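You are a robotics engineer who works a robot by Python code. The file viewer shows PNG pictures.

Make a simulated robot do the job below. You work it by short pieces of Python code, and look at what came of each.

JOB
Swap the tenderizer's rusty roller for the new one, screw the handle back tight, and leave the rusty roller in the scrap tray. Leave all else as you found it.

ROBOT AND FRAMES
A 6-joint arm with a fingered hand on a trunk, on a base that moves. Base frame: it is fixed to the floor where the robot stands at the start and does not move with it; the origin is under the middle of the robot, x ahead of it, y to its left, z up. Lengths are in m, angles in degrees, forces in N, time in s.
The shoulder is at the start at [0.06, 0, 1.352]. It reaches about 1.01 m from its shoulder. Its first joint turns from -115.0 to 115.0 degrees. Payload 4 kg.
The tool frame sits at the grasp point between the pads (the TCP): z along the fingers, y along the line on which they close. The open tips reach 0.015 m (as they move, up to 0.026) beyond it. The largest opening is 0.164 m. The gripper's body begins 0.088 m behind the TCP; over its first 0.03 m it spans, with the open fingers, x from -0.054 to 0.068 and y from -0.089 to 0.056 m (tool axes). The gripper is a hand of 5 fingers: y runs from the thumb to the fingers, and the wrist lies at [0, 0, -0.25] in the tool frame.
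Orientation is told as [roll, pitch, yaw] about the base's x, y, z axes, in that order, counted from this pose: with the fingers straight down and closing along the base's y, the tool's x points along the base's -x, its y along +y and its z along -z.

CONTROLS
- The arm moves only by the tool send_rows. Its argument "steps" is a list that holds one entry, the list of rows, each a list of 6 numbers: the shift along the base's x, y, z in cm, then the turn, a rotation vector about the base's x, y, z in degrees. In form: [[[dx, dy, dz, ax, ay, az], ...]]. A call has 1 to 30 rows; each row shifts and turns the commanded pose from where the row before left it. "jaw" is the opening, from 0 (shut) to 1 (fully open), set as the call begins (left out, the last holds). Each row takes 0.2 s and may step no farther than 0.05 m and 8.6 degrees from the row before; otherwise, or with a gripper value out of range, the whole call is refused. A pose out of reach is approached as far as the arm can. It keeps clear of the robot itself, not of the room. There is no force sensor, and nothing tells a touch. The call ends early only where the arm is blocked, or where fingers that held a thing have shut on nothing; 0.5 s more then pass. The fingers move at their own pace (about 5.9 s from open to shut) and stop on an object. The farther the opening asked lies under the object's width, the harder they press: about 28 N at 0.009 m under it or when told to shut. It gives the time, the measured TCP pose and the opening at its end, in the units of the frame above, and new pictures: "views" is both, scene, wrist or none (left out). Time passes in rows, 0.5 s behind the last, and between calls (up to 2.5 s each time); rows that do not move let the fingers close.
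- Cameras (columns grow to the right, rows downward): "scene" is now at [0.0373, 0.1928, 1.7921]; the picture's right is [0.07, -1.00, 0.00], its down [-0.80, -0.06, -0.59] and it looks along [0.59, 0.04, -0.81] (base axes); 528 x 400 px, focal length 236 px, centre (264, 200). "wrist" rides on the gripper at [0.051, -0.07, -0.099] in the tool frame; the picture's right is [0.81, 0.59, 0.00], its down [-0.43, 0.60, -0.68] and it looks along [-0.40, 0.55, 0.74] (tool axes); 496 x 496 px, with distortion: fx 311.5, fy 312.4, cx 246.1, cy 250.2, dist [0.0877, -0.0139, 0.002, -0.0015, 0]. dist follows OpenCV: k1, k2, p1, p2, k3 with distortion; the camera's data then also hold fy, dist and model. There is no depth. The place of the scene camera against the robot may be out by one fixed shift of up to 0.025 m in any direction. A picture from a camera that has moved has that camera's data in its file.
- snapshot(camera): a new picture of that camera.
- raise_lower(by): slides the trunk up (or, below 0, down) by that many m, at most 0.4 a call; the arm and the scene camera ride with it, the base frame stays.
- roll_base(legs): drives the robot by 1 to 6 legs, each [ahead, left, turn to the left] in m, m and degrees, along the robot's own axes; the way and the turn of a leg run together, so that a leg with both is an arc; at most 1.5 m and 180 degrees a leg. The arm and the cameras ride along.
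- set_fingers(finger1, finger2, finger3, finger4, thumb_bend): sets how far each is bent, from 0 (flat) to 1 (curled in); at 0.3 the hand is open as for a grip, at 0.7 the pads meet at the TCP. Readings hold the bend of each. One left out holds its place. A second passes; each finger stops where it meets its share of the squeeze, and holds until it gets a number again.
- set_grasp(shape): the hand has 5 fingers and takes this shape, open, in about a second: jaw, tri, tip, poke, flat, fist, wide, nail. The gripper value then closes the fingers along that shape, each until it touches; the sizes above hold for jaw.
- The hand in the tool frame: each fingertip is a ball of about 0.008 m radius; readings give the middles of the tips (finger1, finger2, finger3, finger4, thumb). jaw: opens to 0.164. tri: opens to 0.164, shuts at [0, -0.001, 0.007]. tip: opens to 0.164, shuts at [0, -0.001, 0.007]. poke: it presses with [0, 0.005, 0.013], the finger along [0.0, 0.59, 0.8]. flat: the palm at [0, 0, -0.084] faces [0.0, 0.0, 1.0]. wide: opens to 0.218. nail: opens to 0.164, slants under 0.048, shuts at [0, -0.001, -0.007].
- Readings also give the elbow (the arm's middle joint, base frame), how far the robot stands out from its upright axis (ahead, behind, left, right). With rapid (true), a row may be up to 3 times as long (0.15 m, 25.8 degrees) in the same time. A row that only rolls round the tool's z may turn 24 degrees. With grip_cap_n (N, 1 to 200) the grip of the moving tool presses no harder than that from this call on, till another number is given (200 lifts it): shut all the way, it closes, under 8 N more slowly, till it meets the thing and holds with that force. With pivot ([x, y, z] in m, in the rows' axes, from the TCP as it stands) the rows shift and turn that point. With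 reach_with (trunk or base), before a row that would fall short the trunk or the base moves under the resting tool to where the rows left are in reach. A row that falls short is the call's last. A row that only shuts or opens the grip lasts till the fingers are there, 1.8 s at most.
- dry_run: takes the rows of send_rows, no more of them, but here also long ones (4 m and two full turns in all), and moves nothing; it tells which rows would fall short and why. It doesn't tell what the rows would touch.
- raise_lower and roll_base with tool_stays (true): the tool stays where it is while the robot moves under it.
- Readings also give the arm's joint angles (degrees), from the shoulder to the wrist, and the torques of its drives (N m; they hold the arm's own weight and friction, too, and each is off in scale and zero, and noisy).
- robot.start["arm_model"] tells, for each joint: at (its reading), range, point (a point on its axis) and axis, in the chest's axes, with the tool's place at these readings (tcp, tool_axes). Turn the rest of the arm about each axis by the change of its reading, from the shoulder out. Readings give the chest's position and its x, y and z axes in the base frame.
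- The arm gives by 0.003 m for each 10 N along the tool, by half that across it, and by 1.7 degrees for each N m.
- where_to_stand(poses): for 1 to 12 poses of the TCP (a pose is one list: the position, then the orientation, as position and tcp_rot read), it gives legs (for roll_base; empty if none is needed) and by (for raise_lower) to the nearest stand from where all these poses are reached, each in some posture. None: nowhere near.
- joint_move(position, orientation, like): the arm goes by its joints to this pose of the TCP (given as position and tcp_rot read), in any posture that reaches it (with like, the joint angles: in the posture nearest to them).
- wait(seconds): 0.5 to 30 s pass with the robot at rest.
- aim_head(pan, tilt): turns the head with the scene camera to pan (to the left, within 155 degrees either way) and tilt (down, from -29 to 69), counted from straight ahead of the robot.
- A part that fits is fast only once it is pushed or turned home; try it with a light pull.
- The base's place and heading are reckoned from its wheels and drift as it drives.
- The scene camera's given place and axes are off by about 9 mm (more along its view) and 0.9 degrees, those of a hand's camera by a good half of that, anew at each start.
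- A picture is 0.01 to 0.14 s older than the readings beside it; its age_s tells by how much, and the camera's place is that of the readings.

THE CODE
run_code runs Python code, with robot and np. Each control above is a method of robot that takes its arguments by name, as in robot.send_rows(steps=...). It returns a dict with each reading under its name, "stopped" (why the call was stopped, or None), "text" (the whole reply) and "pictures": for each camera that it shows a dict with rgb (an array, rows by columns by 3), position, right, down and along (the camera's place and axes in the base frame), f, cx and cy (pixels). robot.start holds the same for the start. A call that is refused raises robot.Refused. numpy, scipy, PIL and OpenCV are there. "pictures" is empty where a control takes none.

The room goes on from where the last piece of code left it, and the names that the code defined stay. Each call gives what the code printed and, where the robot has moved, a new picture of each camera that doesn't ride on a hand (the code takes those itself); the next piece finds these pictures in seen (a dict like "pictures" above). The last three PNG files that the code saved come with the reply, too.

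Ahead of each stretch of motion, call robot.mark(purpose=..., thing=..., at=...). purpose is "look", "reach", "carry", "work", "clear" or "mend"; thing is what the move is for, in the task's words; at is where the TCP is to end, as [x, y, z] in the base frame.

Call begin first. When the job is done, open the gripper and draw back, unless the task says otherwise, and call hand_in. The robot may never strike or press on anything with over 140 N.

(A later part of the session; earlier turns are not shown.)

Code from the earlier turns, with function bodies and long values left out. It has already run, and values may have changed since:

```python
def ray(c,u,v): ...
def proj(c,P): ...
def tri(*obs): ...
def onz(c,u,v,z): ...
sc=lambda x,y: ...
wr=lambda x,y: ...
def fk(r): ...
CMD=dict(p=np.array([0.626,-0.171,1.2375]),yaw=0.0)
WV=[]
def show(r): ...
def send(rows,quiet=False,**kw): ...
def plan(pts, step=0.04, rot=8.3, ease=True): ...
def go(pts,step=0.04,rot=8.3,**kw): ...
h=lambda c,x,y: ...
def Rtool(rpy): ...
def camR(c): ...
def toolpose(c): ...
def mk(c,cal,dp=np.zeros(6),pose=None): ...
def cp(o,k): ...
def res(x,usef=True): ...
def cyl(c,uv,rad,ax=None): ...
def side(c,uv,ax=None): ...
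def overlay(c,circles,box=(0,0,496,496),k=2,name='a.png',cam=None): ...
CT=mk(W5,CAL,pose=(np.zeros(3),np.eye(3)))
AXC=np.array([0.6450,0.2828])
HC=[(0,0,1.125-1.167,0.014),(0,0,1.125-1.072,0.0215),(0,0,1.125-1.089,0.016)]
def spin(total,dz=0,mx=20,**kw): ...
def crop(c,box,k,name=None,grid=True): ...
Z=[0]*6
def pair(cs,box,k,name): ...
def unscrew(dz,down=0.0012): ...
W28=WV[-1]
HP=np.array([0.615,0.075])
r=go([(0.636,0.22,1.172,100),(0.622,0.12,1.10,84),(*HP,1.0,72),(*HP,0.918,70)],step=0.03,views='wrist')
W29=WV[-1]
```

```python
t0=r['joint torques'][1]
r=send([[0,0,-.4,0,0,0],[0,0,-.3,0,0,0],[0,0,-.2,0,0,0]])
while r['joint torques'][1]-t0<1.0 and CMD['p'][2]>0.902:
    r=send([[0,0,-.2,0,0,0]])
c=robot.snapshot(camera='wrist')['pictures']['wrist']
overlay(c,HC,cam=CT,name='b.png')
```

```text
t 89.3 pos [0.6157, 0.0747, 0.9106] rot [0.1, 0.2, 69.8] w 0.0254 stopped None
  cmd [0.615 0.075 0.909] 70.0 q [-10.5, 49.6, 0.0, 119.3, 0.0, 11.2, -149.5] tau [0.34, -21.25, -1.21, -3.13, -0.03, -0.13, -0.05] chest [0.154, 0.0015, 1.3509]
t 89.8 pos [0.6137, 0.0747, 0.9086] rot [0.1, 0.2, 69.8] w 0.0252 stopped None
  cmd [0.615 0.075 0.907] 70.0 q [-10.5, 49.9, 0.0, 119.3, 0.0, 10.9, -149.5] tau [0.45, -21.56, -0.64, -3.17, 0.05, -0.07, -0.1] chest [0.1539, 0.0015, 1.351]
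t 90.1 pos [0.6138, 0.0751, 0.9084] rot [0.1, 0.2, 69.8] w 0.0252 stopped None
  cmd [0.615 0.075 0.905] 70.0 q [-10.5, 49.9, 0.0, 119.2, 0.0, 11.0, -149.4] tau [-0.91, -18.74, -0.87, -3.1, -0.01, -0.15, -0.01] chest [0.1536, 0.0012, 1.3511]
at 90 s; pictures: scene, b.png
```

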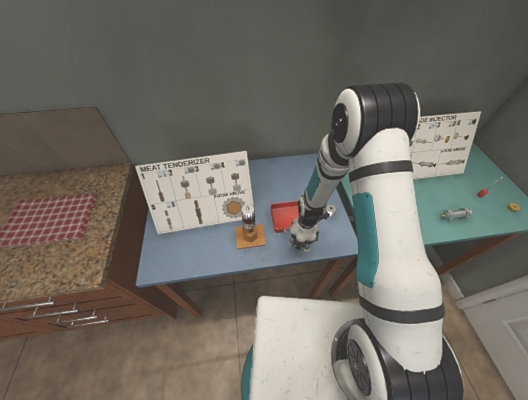

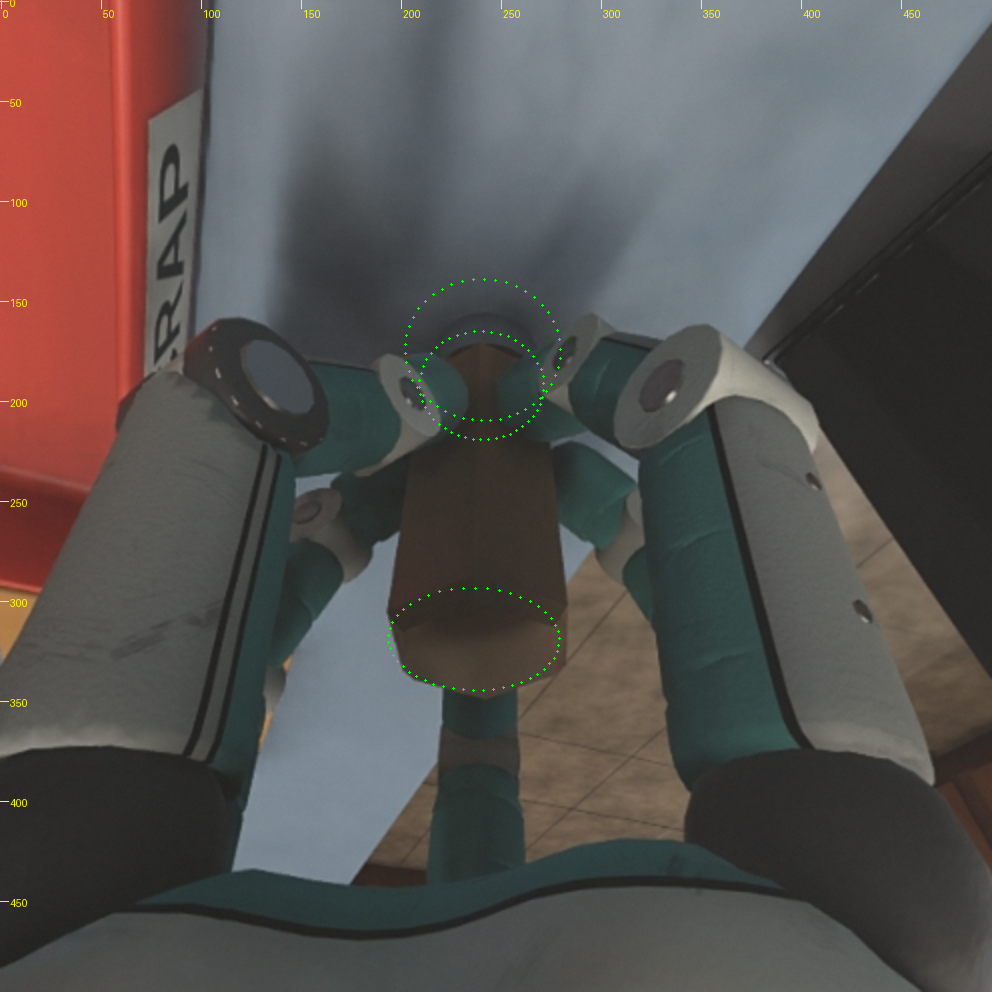

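```python
robot.mark(purpose='clear',thing='tenderizer handle',at=[*HP,1.0])
r=send([Z],jaw=0.42,views='wrist');W30=WV[-1]
assert r['width']>0.055
overlay(W30,HC,cam=CT,name='a.png')
robot.mark(purpose='reach',thing='top roller',at=[*AXC,1.06])
r=go([(*HP,1.0,70),(0.622,0.12,1.10,62),(0.637,0.21,1.135,50),(*AXC,1.125,40)],step=0.03,views='wrist');W31=WV[-1]
overlay(W31,[(0,0,1.125-1.071,0.0215),(0,0,1.125-1.088,0.004)],cam=CT,name='b.png',box=(160,10,330,230),k=5)
```

```text
t 91.7 pos [0.6136, 0.0748, 0.9073] rot [0.1, 0.2, 69.8] w 0.0689 stopped None
  cmd [0.615 0.075 0.905] 70.0 q [-10.5, 50.2, 0.0, 119.1, 0.0, 10.8, -149.5] tau [0.3, -21.55, -1.37, -3.45, -0.02, -0.01, -0.07] chest [0.1539, 0.0015, 1.3509]
t 95.0 pos [0.6445, 0.2831, 1.1284] rot [0.0, 0.3, 39.6] w 0.0692 stopped None
  cmd [0.645  0.2828 1.125 ] 40.0 q [-33.1, 29.2, 0.0, 106.4, 0.0, 44.4, -96.6] tau [-0.19, -20.52, -1.17, -7.85, -0.06, -0.01, -0.03] chest [0.1516, 0.0031, 1.3514]
at 95 s; pictures: scene, a.png, b.png
```

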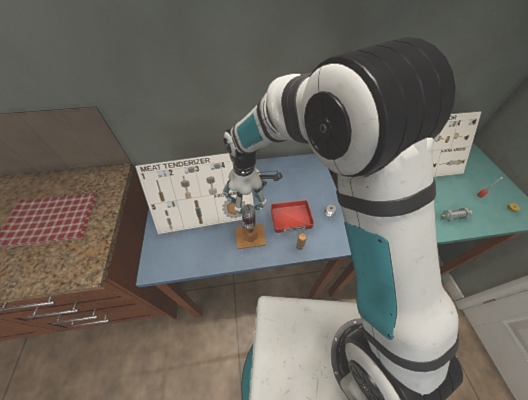

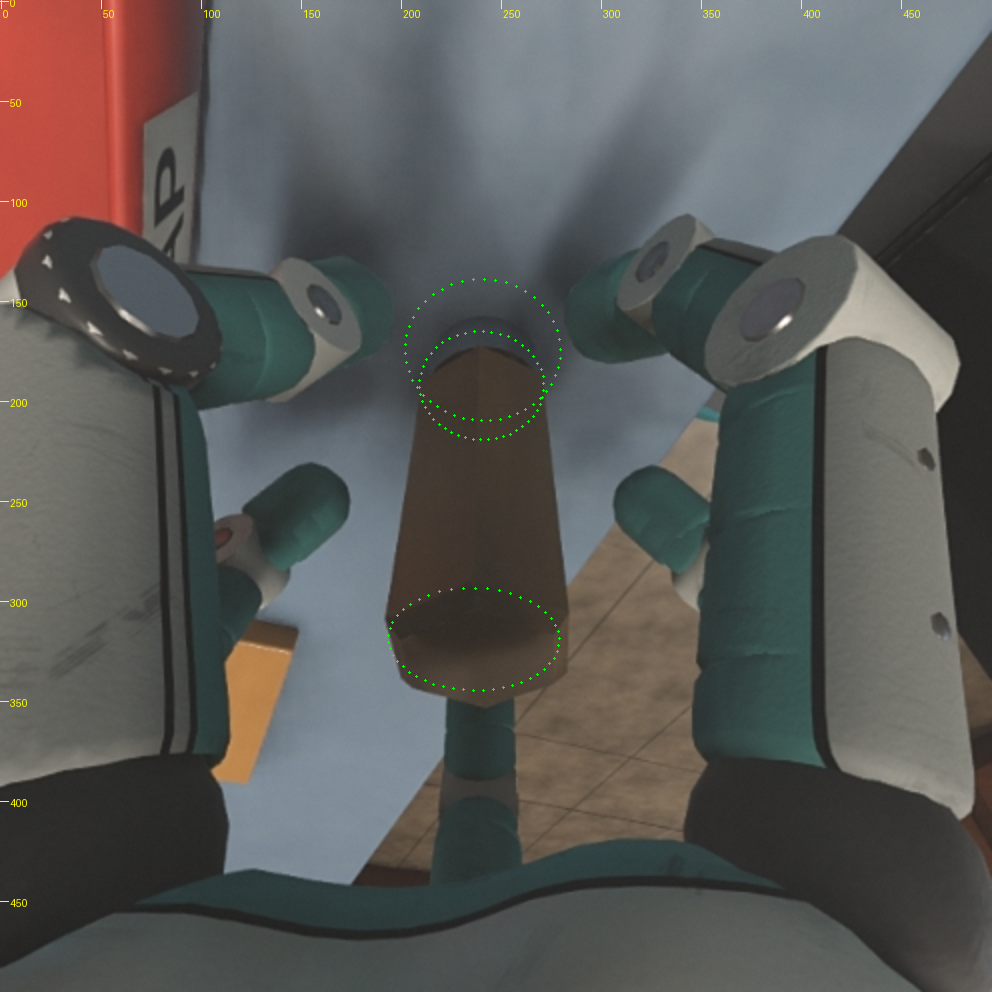

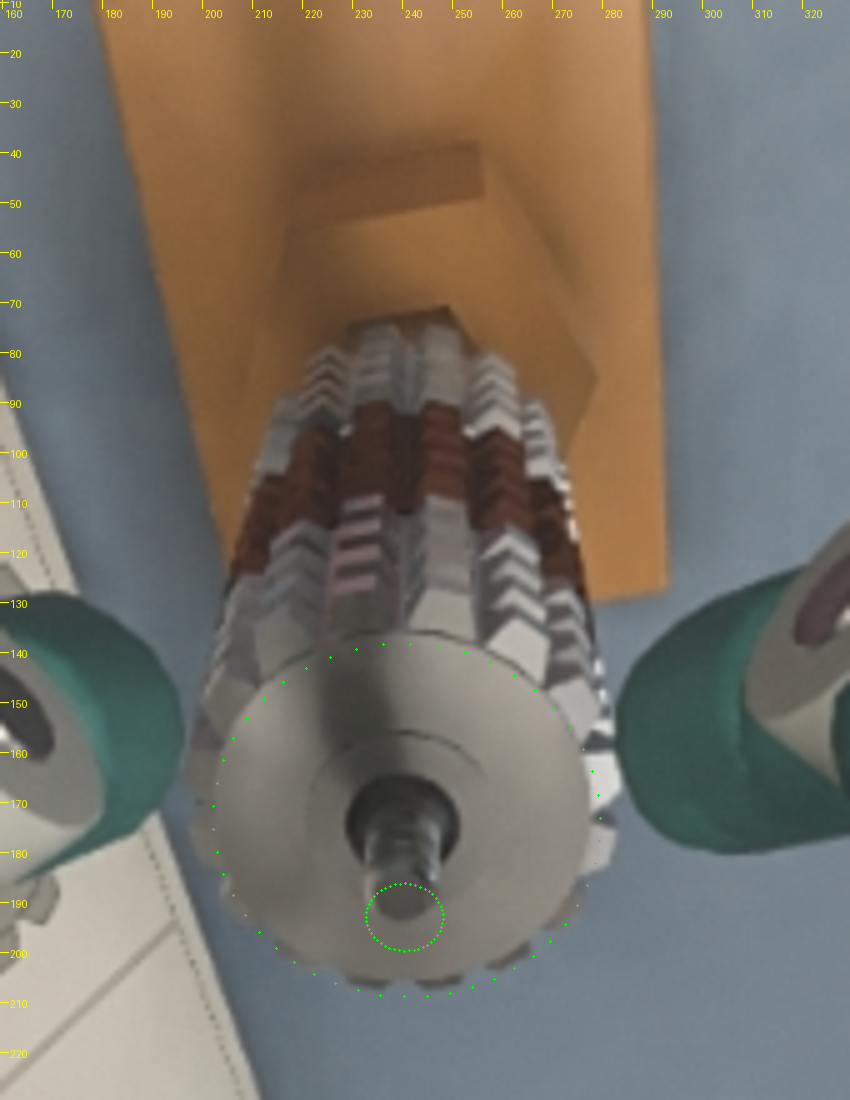

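```python
r=go([(*AXC,1.058,40)],step=0.018,views='wrist');W32=WV[-1]
RC=[(0,0,-0.010,0.0215),(0,0,-0.011,0.006),(0,0,-0.024,0.0035)]
overlay(W32,RC,cam=CT,name='a.png',box=(150,100,340,330),k=5)
```

```text
t 96.5 pos [0.6436, 0.2823, 1.0597] rot [0.1, 0.3, 39.6] w 0.0692 stopped None
  cmd [0.645  0.2828 1.058 ] 40.0 q [-33.1, 36.8, 0.0, 106.5, 0.2, 36.8, -96.8] tau [-0.18, -21.41, -1.28, -7.19, -0.06, -0.1, -0.06] chest [0.1518, 0.003, 1.3514]
at 96 s; pictures: scene, a.png
```

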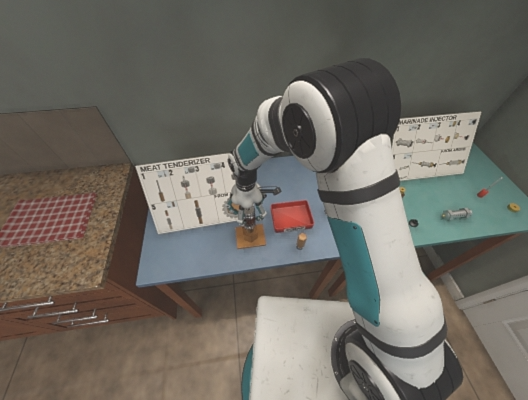

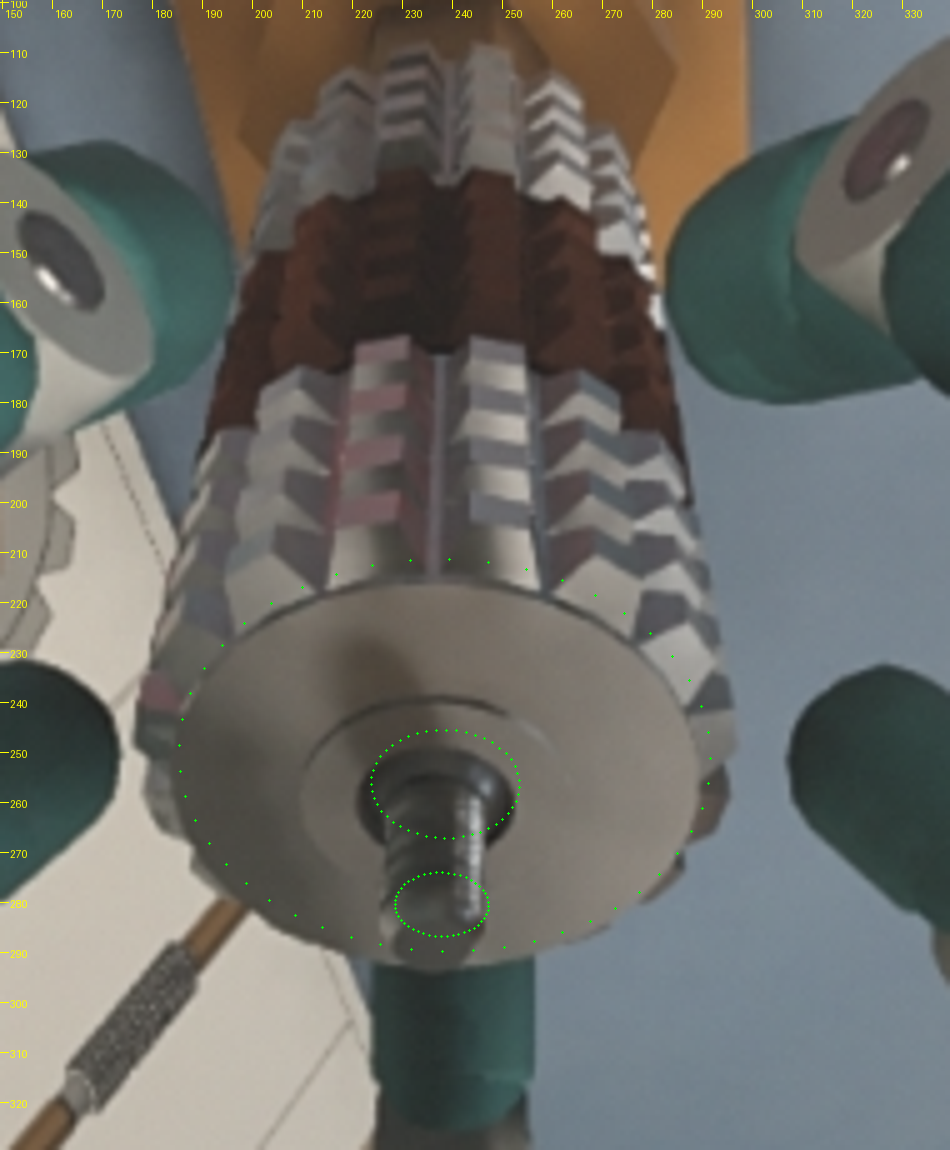

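```python
r=send([Z],jaw=0.0,views='wrist');W33=WV[-1];print(r['fingertips'])
assert 0.038<r['width']<0.052
RP=np.array([0.58,0.445])
robot.mark(purpose='carry',thing='top roller',at=[*RP,0.88])
r=send([[0,0,d,0,0,0] for d in (.3,.6,.8,.8,.8,.8,.8,.8,.8,.7)],views='wrist');W34=WV[-1];print(r['fingertips'])
overlay(W33,RC,cam=CT,name='a.png',box=(150,100,340,330),k=4)
overlay(W34,RC,cam=CT,name='b.png',box=(150,20,340,330),k=4)
```

```text
t 99.3 pos [0.6444, 0.2835, 1.0605] rot [0.1, 0.3, 39.6] w 0.0472 stopped None
  cmd [0.645  0.2828 1.058 ] 40.0 q [-33.0, 36.7, 0.0, 106.4, 0.2, 36.9, -96.9] tau [0.02, -22.54, -0.97, -7.88, -0.03, 0.06, -0.03] chest [0.1519, 0.0031, 1.3514]
[[0.0271, -0.0091, 0.0062], [0.017, 0.0232, 0.0044], [-0.018, 0.0228, 0.0055], [-0.0293, -0.0092, 0.0064], [0.0004, -0.0292, 0.0049]]
t 101.9 pos [0.6446, 0.2838, 1.1334] rot [0.1, 0.3, 39.6] w 0.0473 stopped None
  cmd [0.645  0.2828 1.13  ] 40.0 q [-33.2, 28.7, 0.0, 106.3, 0.2, 45.0, -96.7] tau [0.23, -21.58, -1.22, -9.64, 0.02, 0.03, -0.09] chest [0.1518, 0.003, 1.3514]
[[0.0261, -0.0093, 0.0061], [0.017, 0.0232, 0.0044], [-0.018, 0.0228, 0.0055], [-0.0293, -0.0092, 0.0064], [0.0004, -0.0292, 0.0049]]
at 102 s; pictures: scene, a.png, b.png
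```

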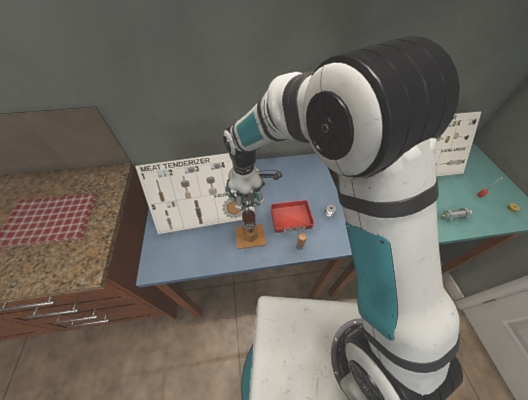

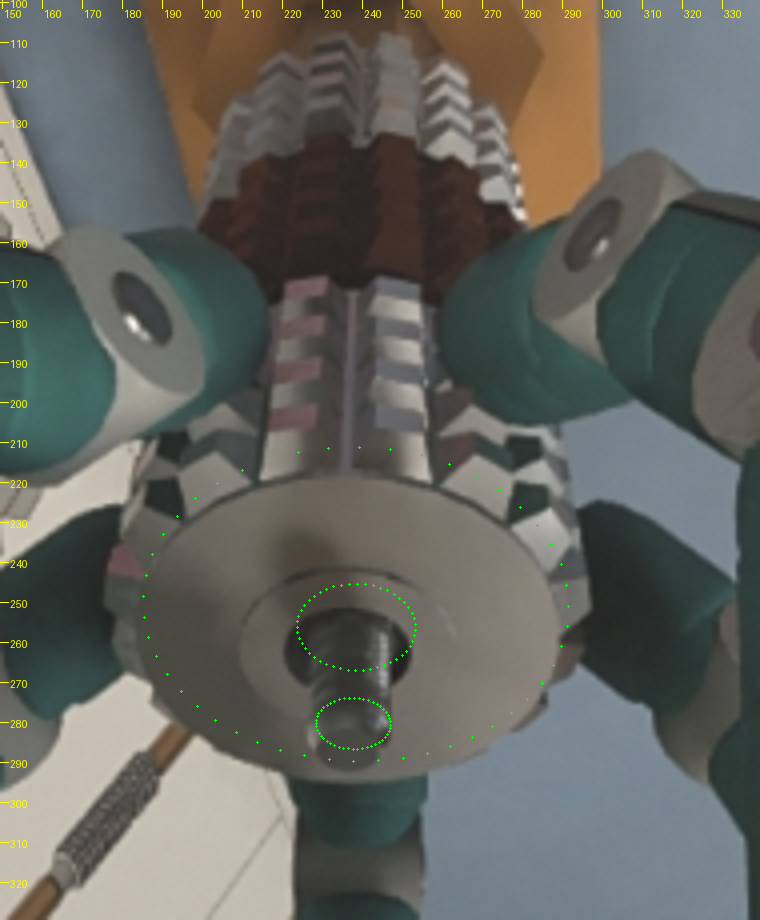

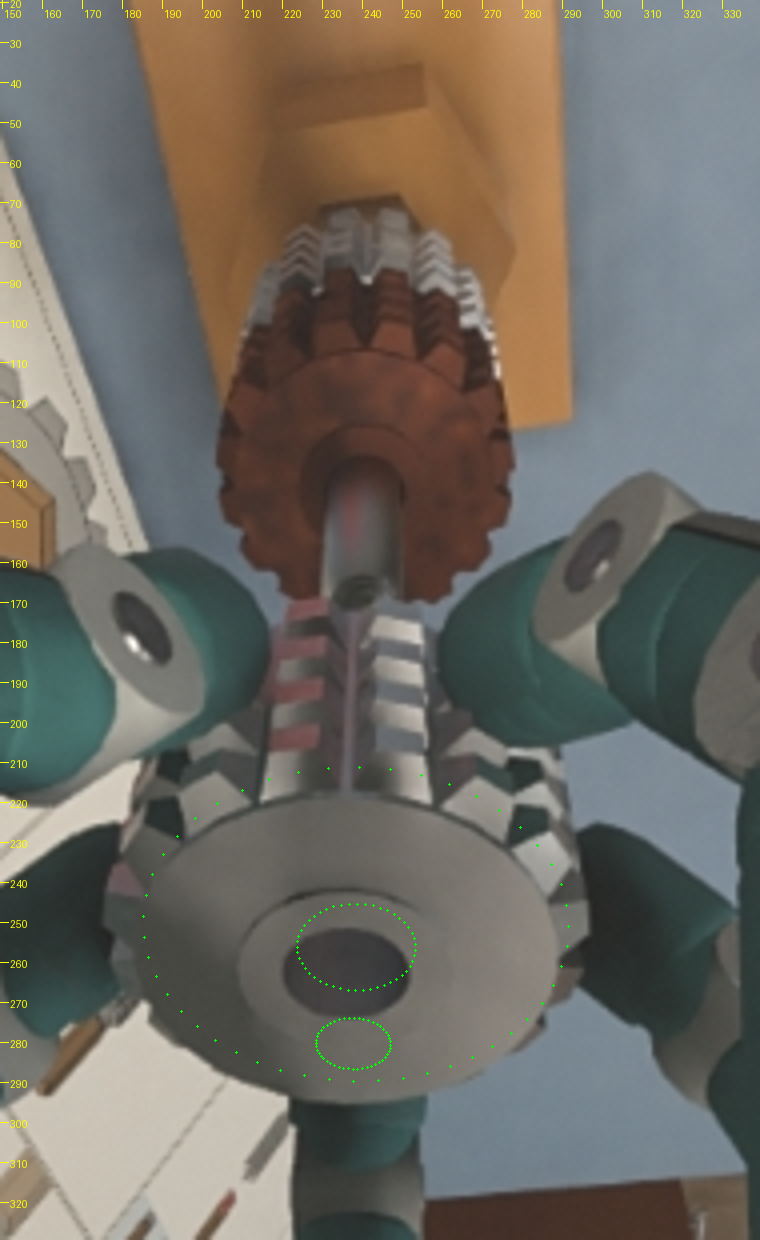

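```python
r=go([(0.62,0.345,1.13,28),(0.588,0.425,1.06,5),(*RP,0.97,-10),(*RP,0.884,-10)],step=0.028)
t0=r['joint torques'][1]
r=send([[0,0,-.4,0,0,0],[0,0,-.3,0,0,0]])
while r['joint torques'][1]-t0<1.6 and CMD['p'][2]>0.871:
    r=send([[0,0,-.15,0,0,0]])
c=robot.snapshot(camera='wrist')['pictures']['wrist']
overlay(c,RC,cam=CT,name='b.png')
```

```text
t 105.2 pos [0.5792, 0.4458, 0.8877] rot [-0.1, 0.0, -10.3] w 0.0473 stopped None
  cmd [0.58  0.445 0.884] -10.0 q [-50.5, 64.7, 0.0, 84.6, 0.0, 30.6, -29.4] tau [0.3, -27.31, -1.3, -7.34, 0.0, -0.11, -0.09] chest [0.1515, 0.0039, 1.3525]
t 105.9 pos [0.5778, 0.4447, 0.8815] rot [-0.1, 0.0, -10.3] w 0.0477 stopped None
  cmd [0.58  0.445 0.877] -10.0 q [-50.4, 65.7, 0.0, 84.0, 0.0, 30.2, -29.4] tau [0.36, -27.64, -0.9, -6.24, -0.08, -0.18, 0.06] chest [0.1517, 0.004, 1.3525]
t 106.5 pos [0.5778, 0.4451, 0.8814] rot [0.0, -0.1, -10.3] w 0.0477 stopped None
  cmd [0.58   0.445  0.8755] -10.0 q [-50.5, 65.8, 0.0, 83.8, -0.1, 30.2, -29.3] tau [0.65, -25.6, -0.73, -5.31, -0.01, -0.18, -0.07] chest [0.1512, 0.0035, 1.3526]
at 106 s; pictures: scene, b.png
```

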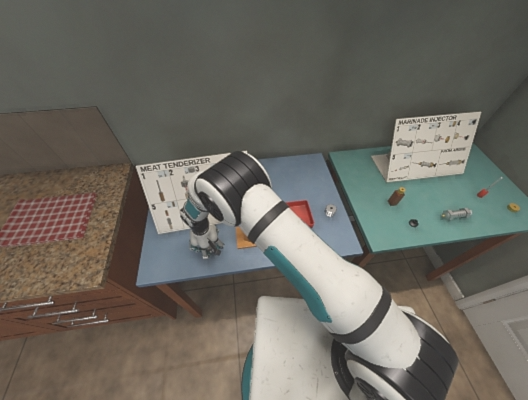

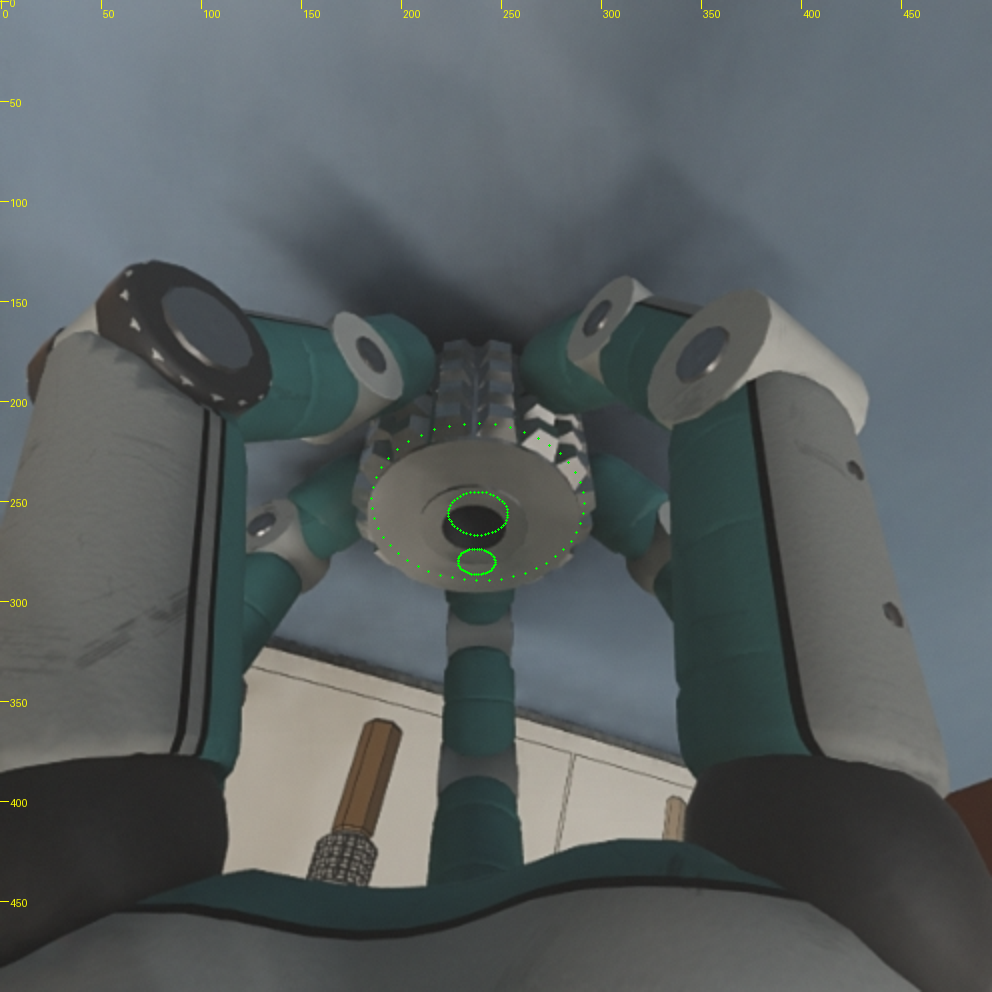

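```python
robot.mark(purpose='clear',thing='top roller',at=[*RP,0.95])
r=send([Z],jaw=0.42,views='wrist');W35=WV[-1]
assert r['width']>0.06
robot.mark(purpose='reach',thing='rusty roller',at=[*AXC,1.024])
r=go([(*RP,0.96,-8),(0.588,0.425,1.06,6),(0.618,0.35,1.122,26),(*AXC,1.118,40)],step=0.032,views='wrist');W36=WV[-1]
overlay(W36,[(0,0,1.121-1.035,0.0215),(0,0,1.121-1.086,0.004)],cam=CT,name='b.png',box=(160,10,330,230),k=5)
r=go([(*AXC,1.022,40)],step=0.02,views='wrist');W37=WV[-1]
RC=[(0,0,-0.0115,0.0215),(0,0,-0.0125,0.0063)]
overlay(W37,RC+[(0,0,1.024-1.086,0.004)],cam=CT,name='a.png',box=(150,120,340,400),k=4)
```

```text
t 107.8 pos [0.579, 0.4448, 0.8779] rot [-0.1, 0.0, -10.3] w 0.0699 stopped None
  cmd [0.58   0.445  0.8755] -10.0 q [-50.5, 66.1, 0.0, 83.6, 0.0, 30.2, -29.4] tau [-0.07, -27.69, -0.98, -6.28, -0.01, 0.05, -0.03] chest [0.1515, 0.0038, 1.3525]
t 111.0 pos [0.6447, 0.2838, 1.1201] rot [0.0, 0.2, 39.8] w 0.0697 stopped None
  cmd [0.645  0.2828 1.118 ] 40.0 q [-33.2, 29.9, 0.0, 106.7, 0.0, 43.5, -96.7] tau [-0.08, -20.24, -0.69, -7.82, -0.15, 0.08, 0.02] chest [0.1523, 0.0019, 1.3518]
t 112.6 pos [0.6442, 0.2825, 1.0227] rot [0.0, 0.3, 39.7] w 0.0697 stopped None
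  cmd [0.645  0.2828 1.022 ] 40.0 q [-33.1, 41.2, 0.0, 105.5, 0.0, 33.3, -96.7] tau [-0.33, -21.94, -1.31, -6.61, -0.02, -0.12, 0.02] chest [0.1526, 0.0019, 1.3518]
at 113 s; pictures: scene, b.png, a.png
```

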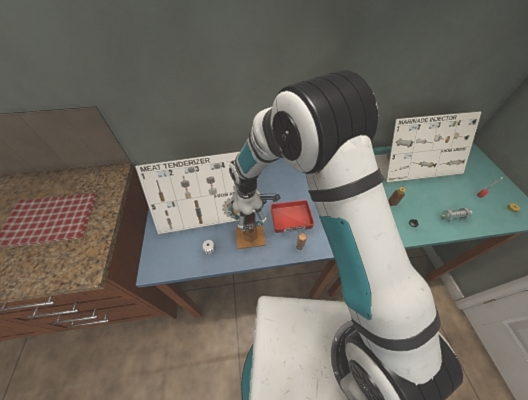

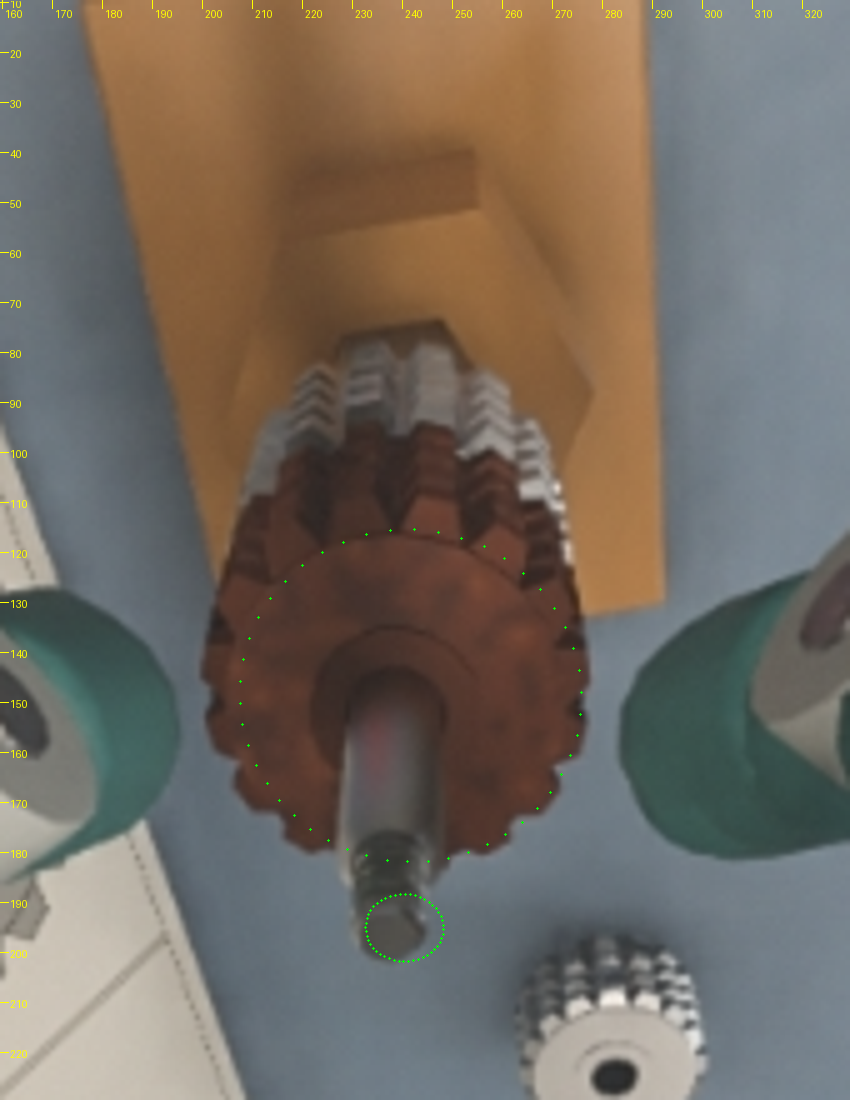

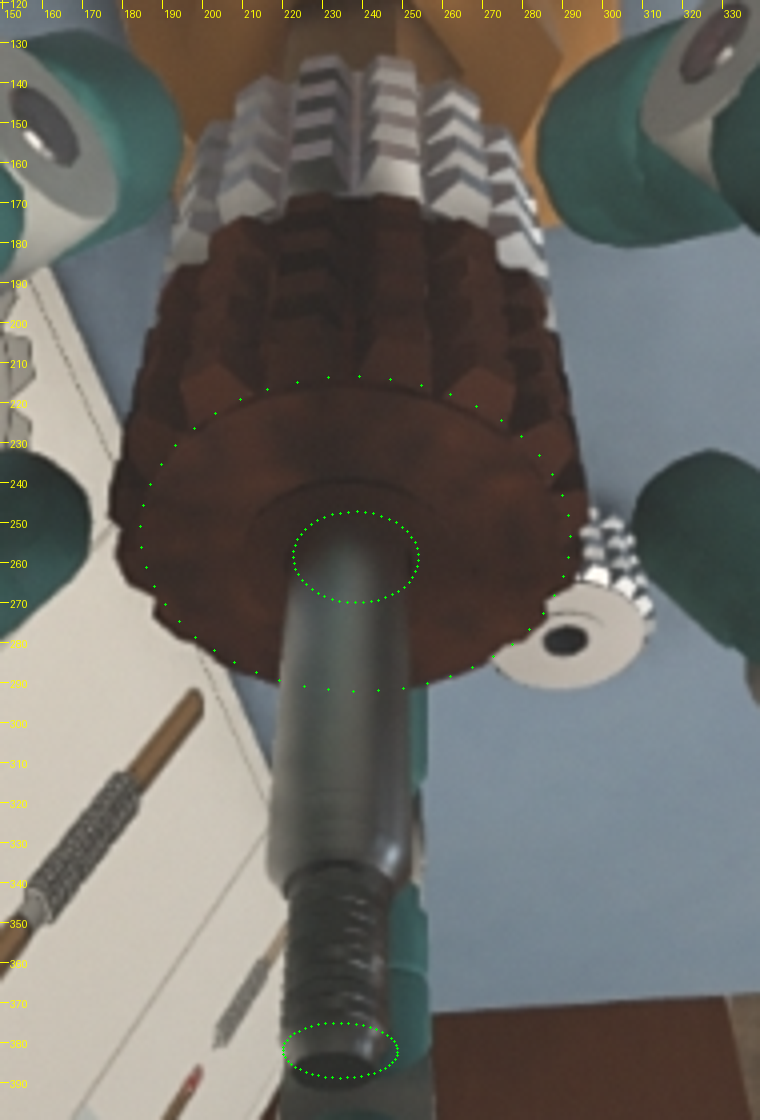

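```python
r=send([Z],jaw=0.0,views='wrist');W38=WV[-1];print(r['fingertips'])
assert 0.038<r['width']<0.052
TR=np.array([0.747,0.109])
robot.mark(purpose='carry',thing='rusty roller',at=[*TR,0.883])
r=send([[0,0,d,0,0,0] for d in (.3,.7,1,1,1,1,1,1,1,1,1,.8)],views='wrist');W39=WV[-1];print(r['fingertips'])
overlay(W38,RC,cam=CT,name='a.png',box=(150,120,340,400),k=4)
overlay(W39,RC,cam=CT,name='b.png',box=(150,20,340,330),k=4)
```

```text
t 114.6 pos [0.6433, 0.2833, 1.0225] rot [0.0, 0.2, 39.7] w 0.0467 stopped None
  cmd [0.645  0.2828 1.022 ] 40.0 q [-33.2, 41.3, 0.0, 105.6, 0.0, 33.2, -96.7] tau [0.42, -23.71, -1.19, -7.15, 0.09, -0.15, -0.06] chest [0.1526, 0.0019, 1.3518]
[[0.0254, -0.0086, 0.0061], [0.017, 0.0226, 0.0051], [-0.0171, 0.0235, 0.0063], [-0.0288, -0.0092, 0.0059], [0.0, -0.0291, 0.0048]]
t 117.5 pos [0.6441, 0.2836, 1.1327] rot [0.0, 0.2, 39.7] w 0.0469 stopped None
  cmd [0.645  0.2828 1.13  ] 40.0 q [-33.1, 28.6, 0.0, 106.4, 0.0, 45.0, -96.7] tau [-0.4, -21.26, -1.04, -9.3, -0.04, 0.07, -0.02] chest [0.1523, 0.0018, 1.3518]
[[0.0264, -0.0077, 0.0065], [0.0162, 0.0236, 0.0056], [-0.0183, 0.0244, 0.0057], [-0.0286, -0.0102, 0.0059], [0.0, -0.0291, 0.0048]]
at 117 s; pictures: scene, a.png, b.png
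```

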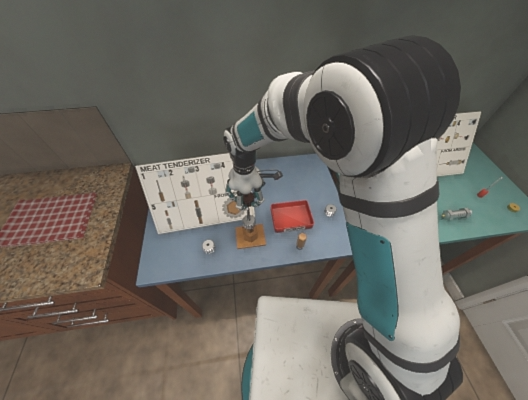

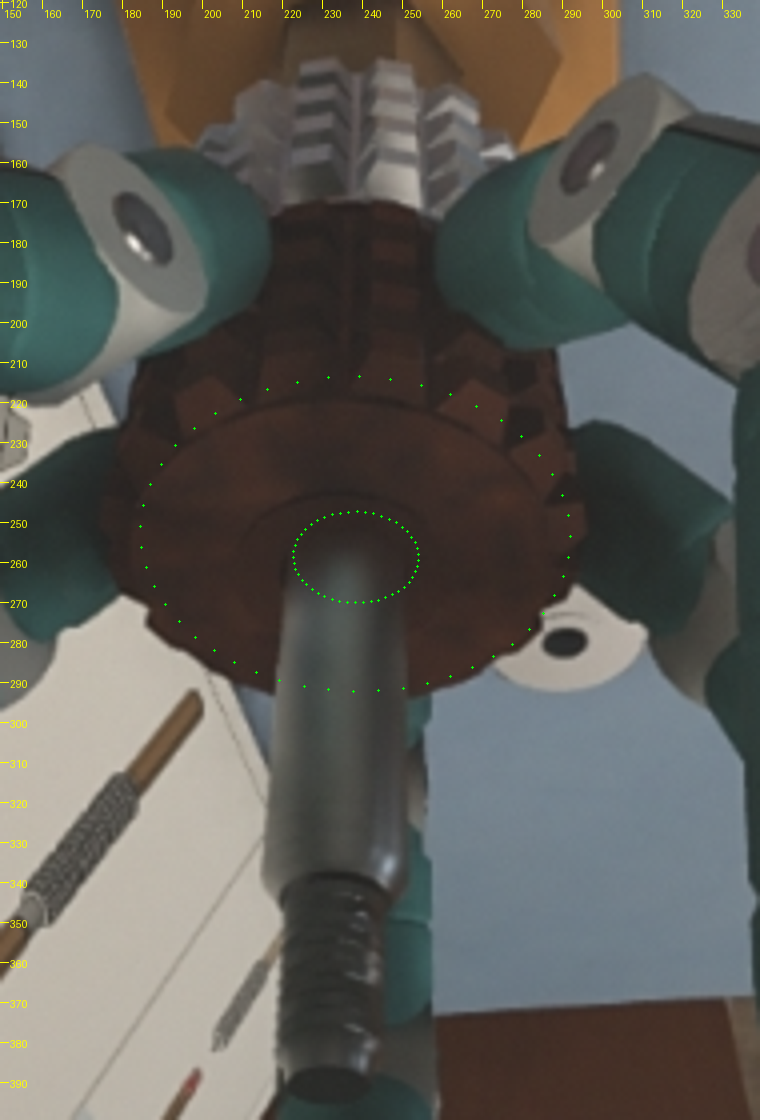

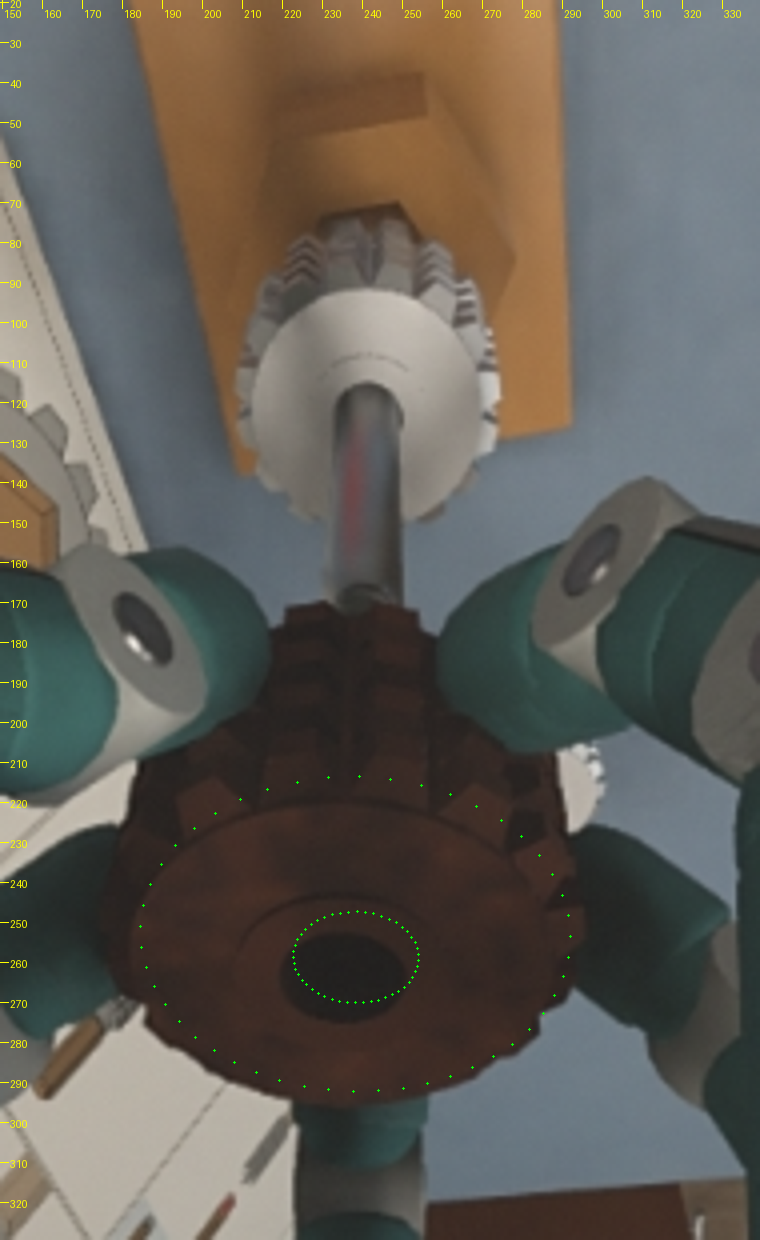

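```python
r=go([(0.675,0.22,1.13,40),(0.732,0.128,1.06,40),(*TR,0.97,40),(*TR,0.890,40)],step=0.028)
t0=r['joint torques'][1]
r=send([[0,0,-.5,0,0,0],[0,0,-.4,0,0,0]])
while r['joint torques'][1]-t0<1.4 and CMD['p'][2]>0.874:
    r=send([[0,0,-.2,0,0,0]])
c=robot.snapshot(camera='wrist')['pictures']['wrist']
overlay(c,RC,cam=CT,name='b.png')
```

```text
t 121.0 pos [0.7452, 0.11, 0.8928] rot [0.0, 0.2, 39.7] w 0.0469 stopped None
  cmd [0.747 0.109 0.89 ] 40.0 q [-11.7, 61.3, 0.0, 92.0, -0.2, 26.8, -118.0] tau [-0.38, -27.01, -1.01, -5.84, -0.12, -0.13, 0.0] chest [0.1521, 0.0016, 1.3513]
t 121.7 pos [0.7453, 0.1107, 0.8845] rot [0.0, 0.2, 39.7] w 0.0469 stopped None
  cmd [0.747 0.109 0.881] 40.0 q [-11.7, 62.5, 0.0, 91.3, -0.1, 26.3, -118.1] tau [0.32, -25.24, -0.92, -5.6, 0.06, -0.28, -0.08] chest [0.1516, 0.0015, 1.3515]
at 122 s; pictures: scene, b.png
```

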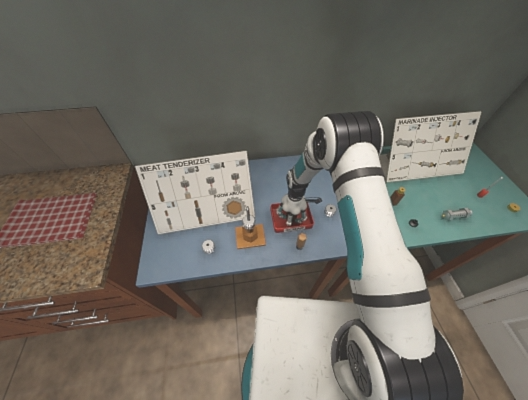

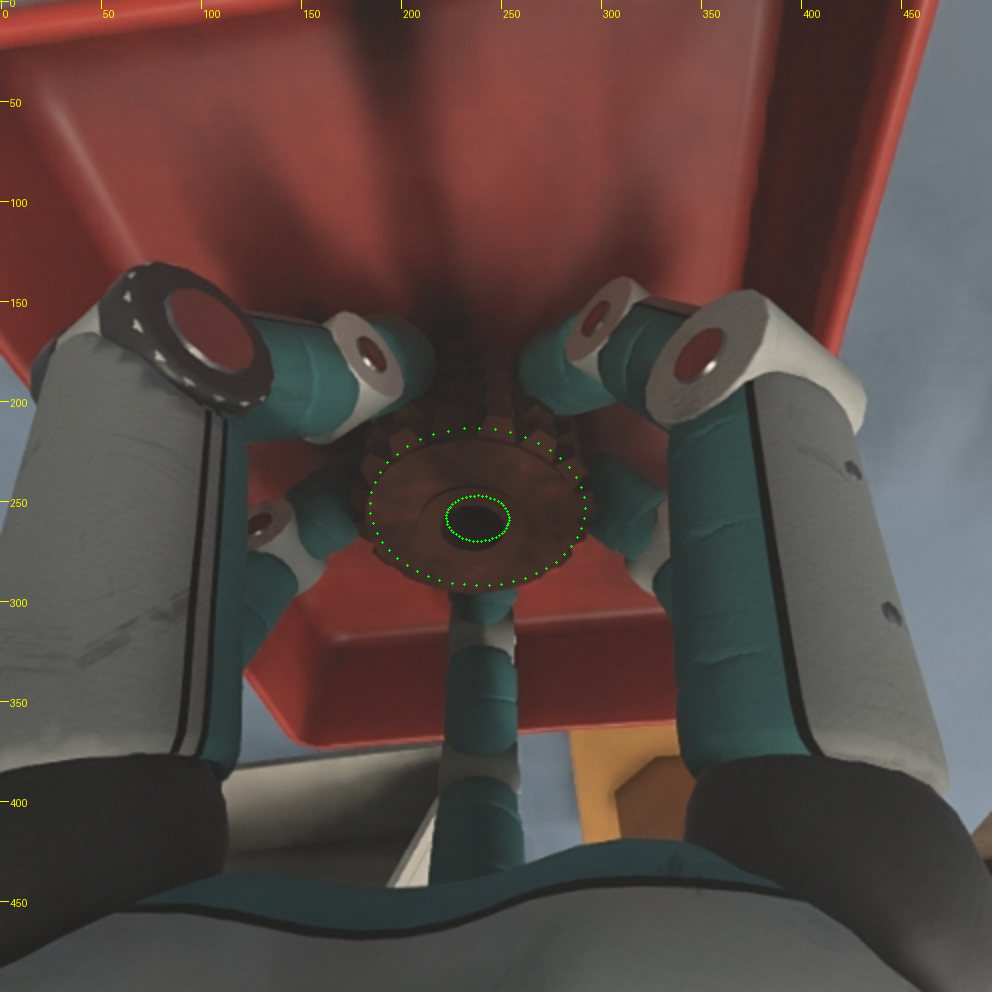

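```python
robot.mark(purpose='clear',thing='rusty roller',at=[*TR,0.94])
r=send([Z],jaw=0.42)
assert r['width']>0.06
NP=np.array([0.7925,-0.0668])
robot.mark(purpose='reach',thing='new roller',at=[*NP,0.879])
r=go([(*TR,0.93,40),(0.756,0.075,0.955,40),(0.785,-0.04,0.955,40),(*NP,0.925,40)],step=0.028,views='wrist');W40=WV[-1]
overlay(W40,[(0,0,0.927-0.891,0.0215),(0,0,0.927-0.892,0.0063)],cam=CT,name='a.png',box=(160,100,330,260),k=6)
```

```text
t 123.5 pos [0.7459, 0.1098, 0.8825] rot [0.0, 0.3, 39.6] w 0.0683 stopped None
  cmd [0.747 0.109 0.881] 40.0 q [-11.6, 62.6, 0.0, 91.2, -0.1, 26.2, -118.0] tau [-0.67, -25.45, -1.05, -5.03, 0.03, -0.06, -0.12] chest [0.1517, 0.0014, 1.3513]
t 126.6 pos [0.7896, -0.0675, 0.9256] rot [0.0, 0.2, 39.7] w 0.0692 stopped None
  cmd [ 0.7925 -0.0668  0.925 ] 40.0 q [6.5, 60.5, 0.0, 85.9, -0.2, 33.7, -136.2] tau [-0.39, -26.06, -0.77, -6.8, -0.05, -0.11, 0.01] chest [0.1546, 0.0015, 1.352]
at 127 s; pictures: scene, a.png
```

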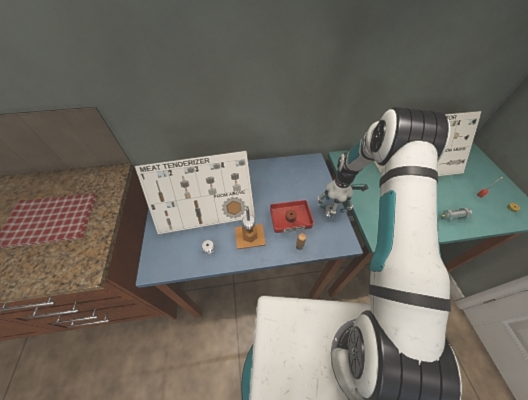

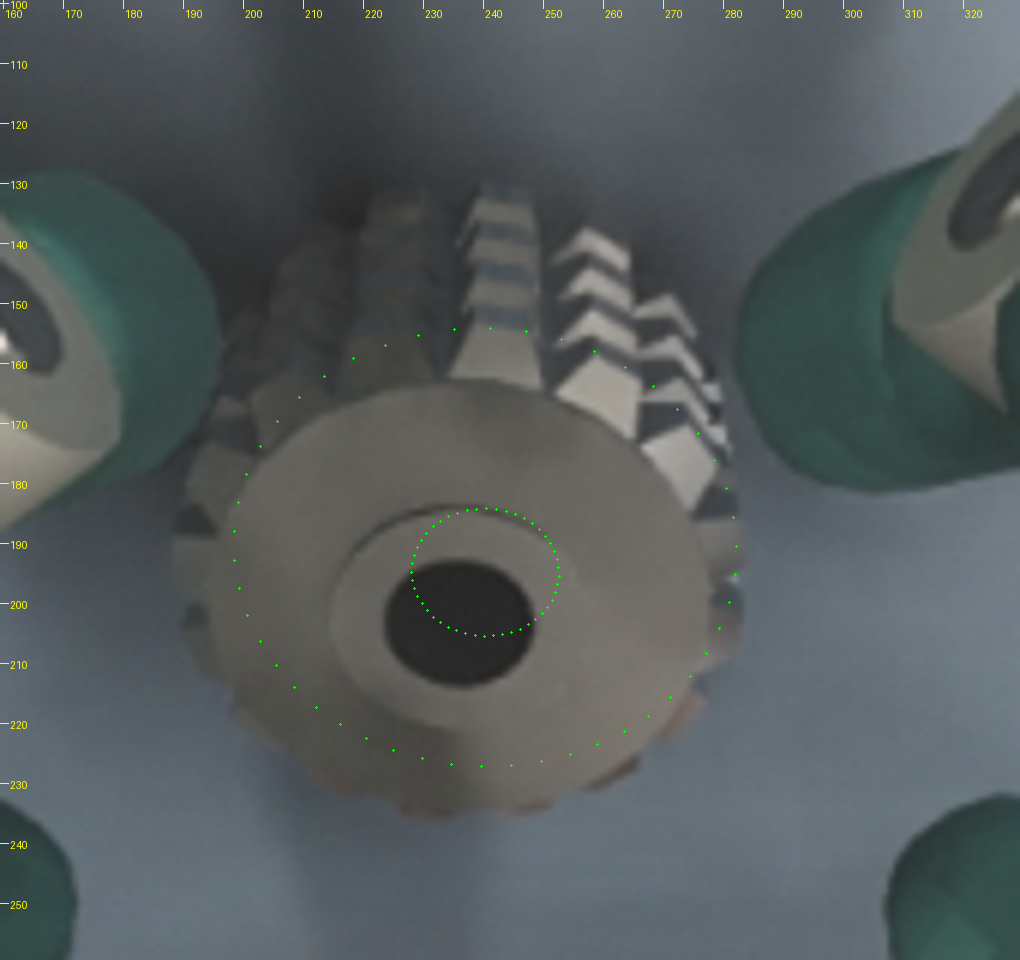

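```python
def toolpt(uv,z):
    o,d=ray(CT,*uv);return o+d*(z-o[2])/d[2]
def tobase(v,yaw=None): return Rtool([0,0,CMD['yaw'] if yaw is None else yaw])@v
off=tobase(toolpt((236,203.3),0.0328));print(off)
NP=NP+off[:2]
r=go([(*NP,0.912,40),(*NP,0.8795,40)],step=0.014,views='wrist');W41=WV[-1]
overlay(W41,RC,cam=CT,name='a.png',box=(150,120,340,330),k=5)
```

```text
[ 0.00203816  0.00360988 -0.0328    ]
t 128.0 pos [0.7918, -0.0627, 0.8819] rot [0.0, 0.2, 39.7] w 0.0692 stopped None
  cmd [ 0.7945 -0.0632  0.8795] 40.0 q [6.0, 66.5, 0.0, 82.0, -0.2, 31.6, -135.7] tau [-0.44, -26.98, -1.24, -6.52, -0.08, -0.16, 0.0] chest [0.1548, 0.0015, 1.352]
at 128 s; pictures: scene, a.png
```

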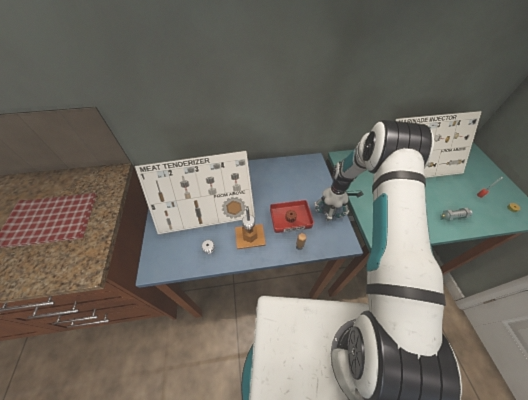

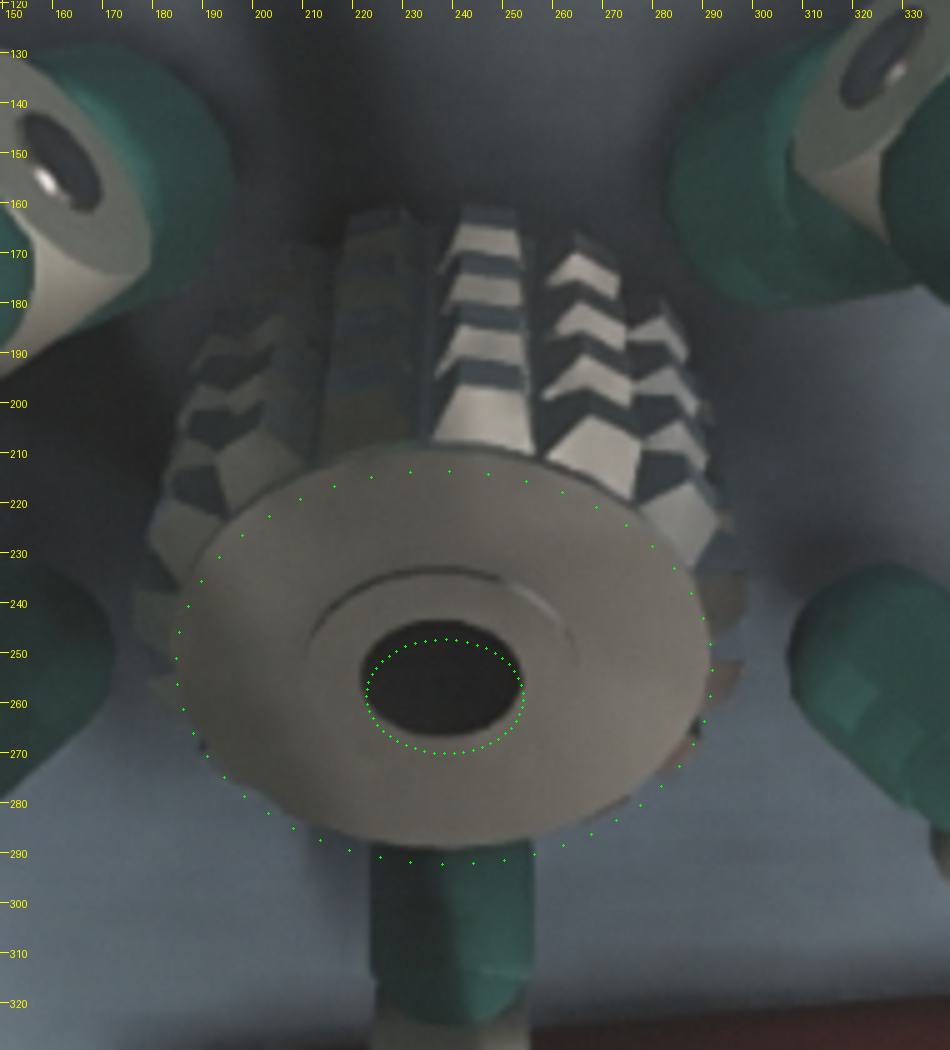

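```python
r=send([[0.01,-0.15,0,0,0,0],Z,Z,Z,Z,Z],jaw=0.0,views='wrist');W42=WV[-1];print(r['fingertips'])
assert 0.038<r['width']<0.052
NP=CMD['p'][:2].copy()
robot.mark(purpose='carry',thing='new roller',at=[*AXC,1.024])
r=go([(*NP,0.94,40),(0.77,-0.01,1.03,40),(0.70,0.15,1.125,40),(0.665,0.235,1.135,40),(*AXC,1.13,40)],step=0.03,views='wrist');W43=WV[-1];print(r['fingertips'])
pair([W34,W39,W43],(175,20,305,310),4,'a.png')
overlay(W42,RC,cam=CT,name='b.png',box=(150,120,340,330),k=4)
```

```text
t 129.6 pos [0.7929, -0.0644, 0.8794] rot [0.0, 0.2, 39.7] w 0.0457 stopped None
  cmd [ 0.7946 -0.0647  0.8795] 40.0 q [6.2, 66.6, 0.0, 81.7, -0.2, 31.7, -135.8] tau [0.12, -27.59, -1.53, -6.89, -0.12, -0.1, -0.01] chest [0.1549, 0.0015, 1.352]
[[0.0291, -0.01, 0.0058], [0.016, 0.0238, 0.0062], [-0.017, 0.023, 0.0059], [-0.026, -0.0085, 0.0061], [0.0006, -0.03, 0.0057]]
t 134.4 pos [0.6434, 0.2831, 1.1332] rot [0.0, 0.2, 39.7] w 0.0463 stopped None
  cmd [0.645  0.2828 1.13  ] 40.0 q [-33.1, 28.6, 0.0, 106.5, 0.0, 44.9, -96.7] tau [0.27, -21.63, -0.98, -8.61, -0.04, -0.11, -0.12] chest [0.1515, 0.0024, 1.3521]
[[0.0278, -0.0093, 0.007], [0.0168, 0.0237, 0.0056], [-0.017, 0.023, 0.0059], [-0.0273, -0.0074, 0.0059], [0.0006, -0.0289, 0.0049]]
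at 134 s; pictures: scene, a.png, b.png
```

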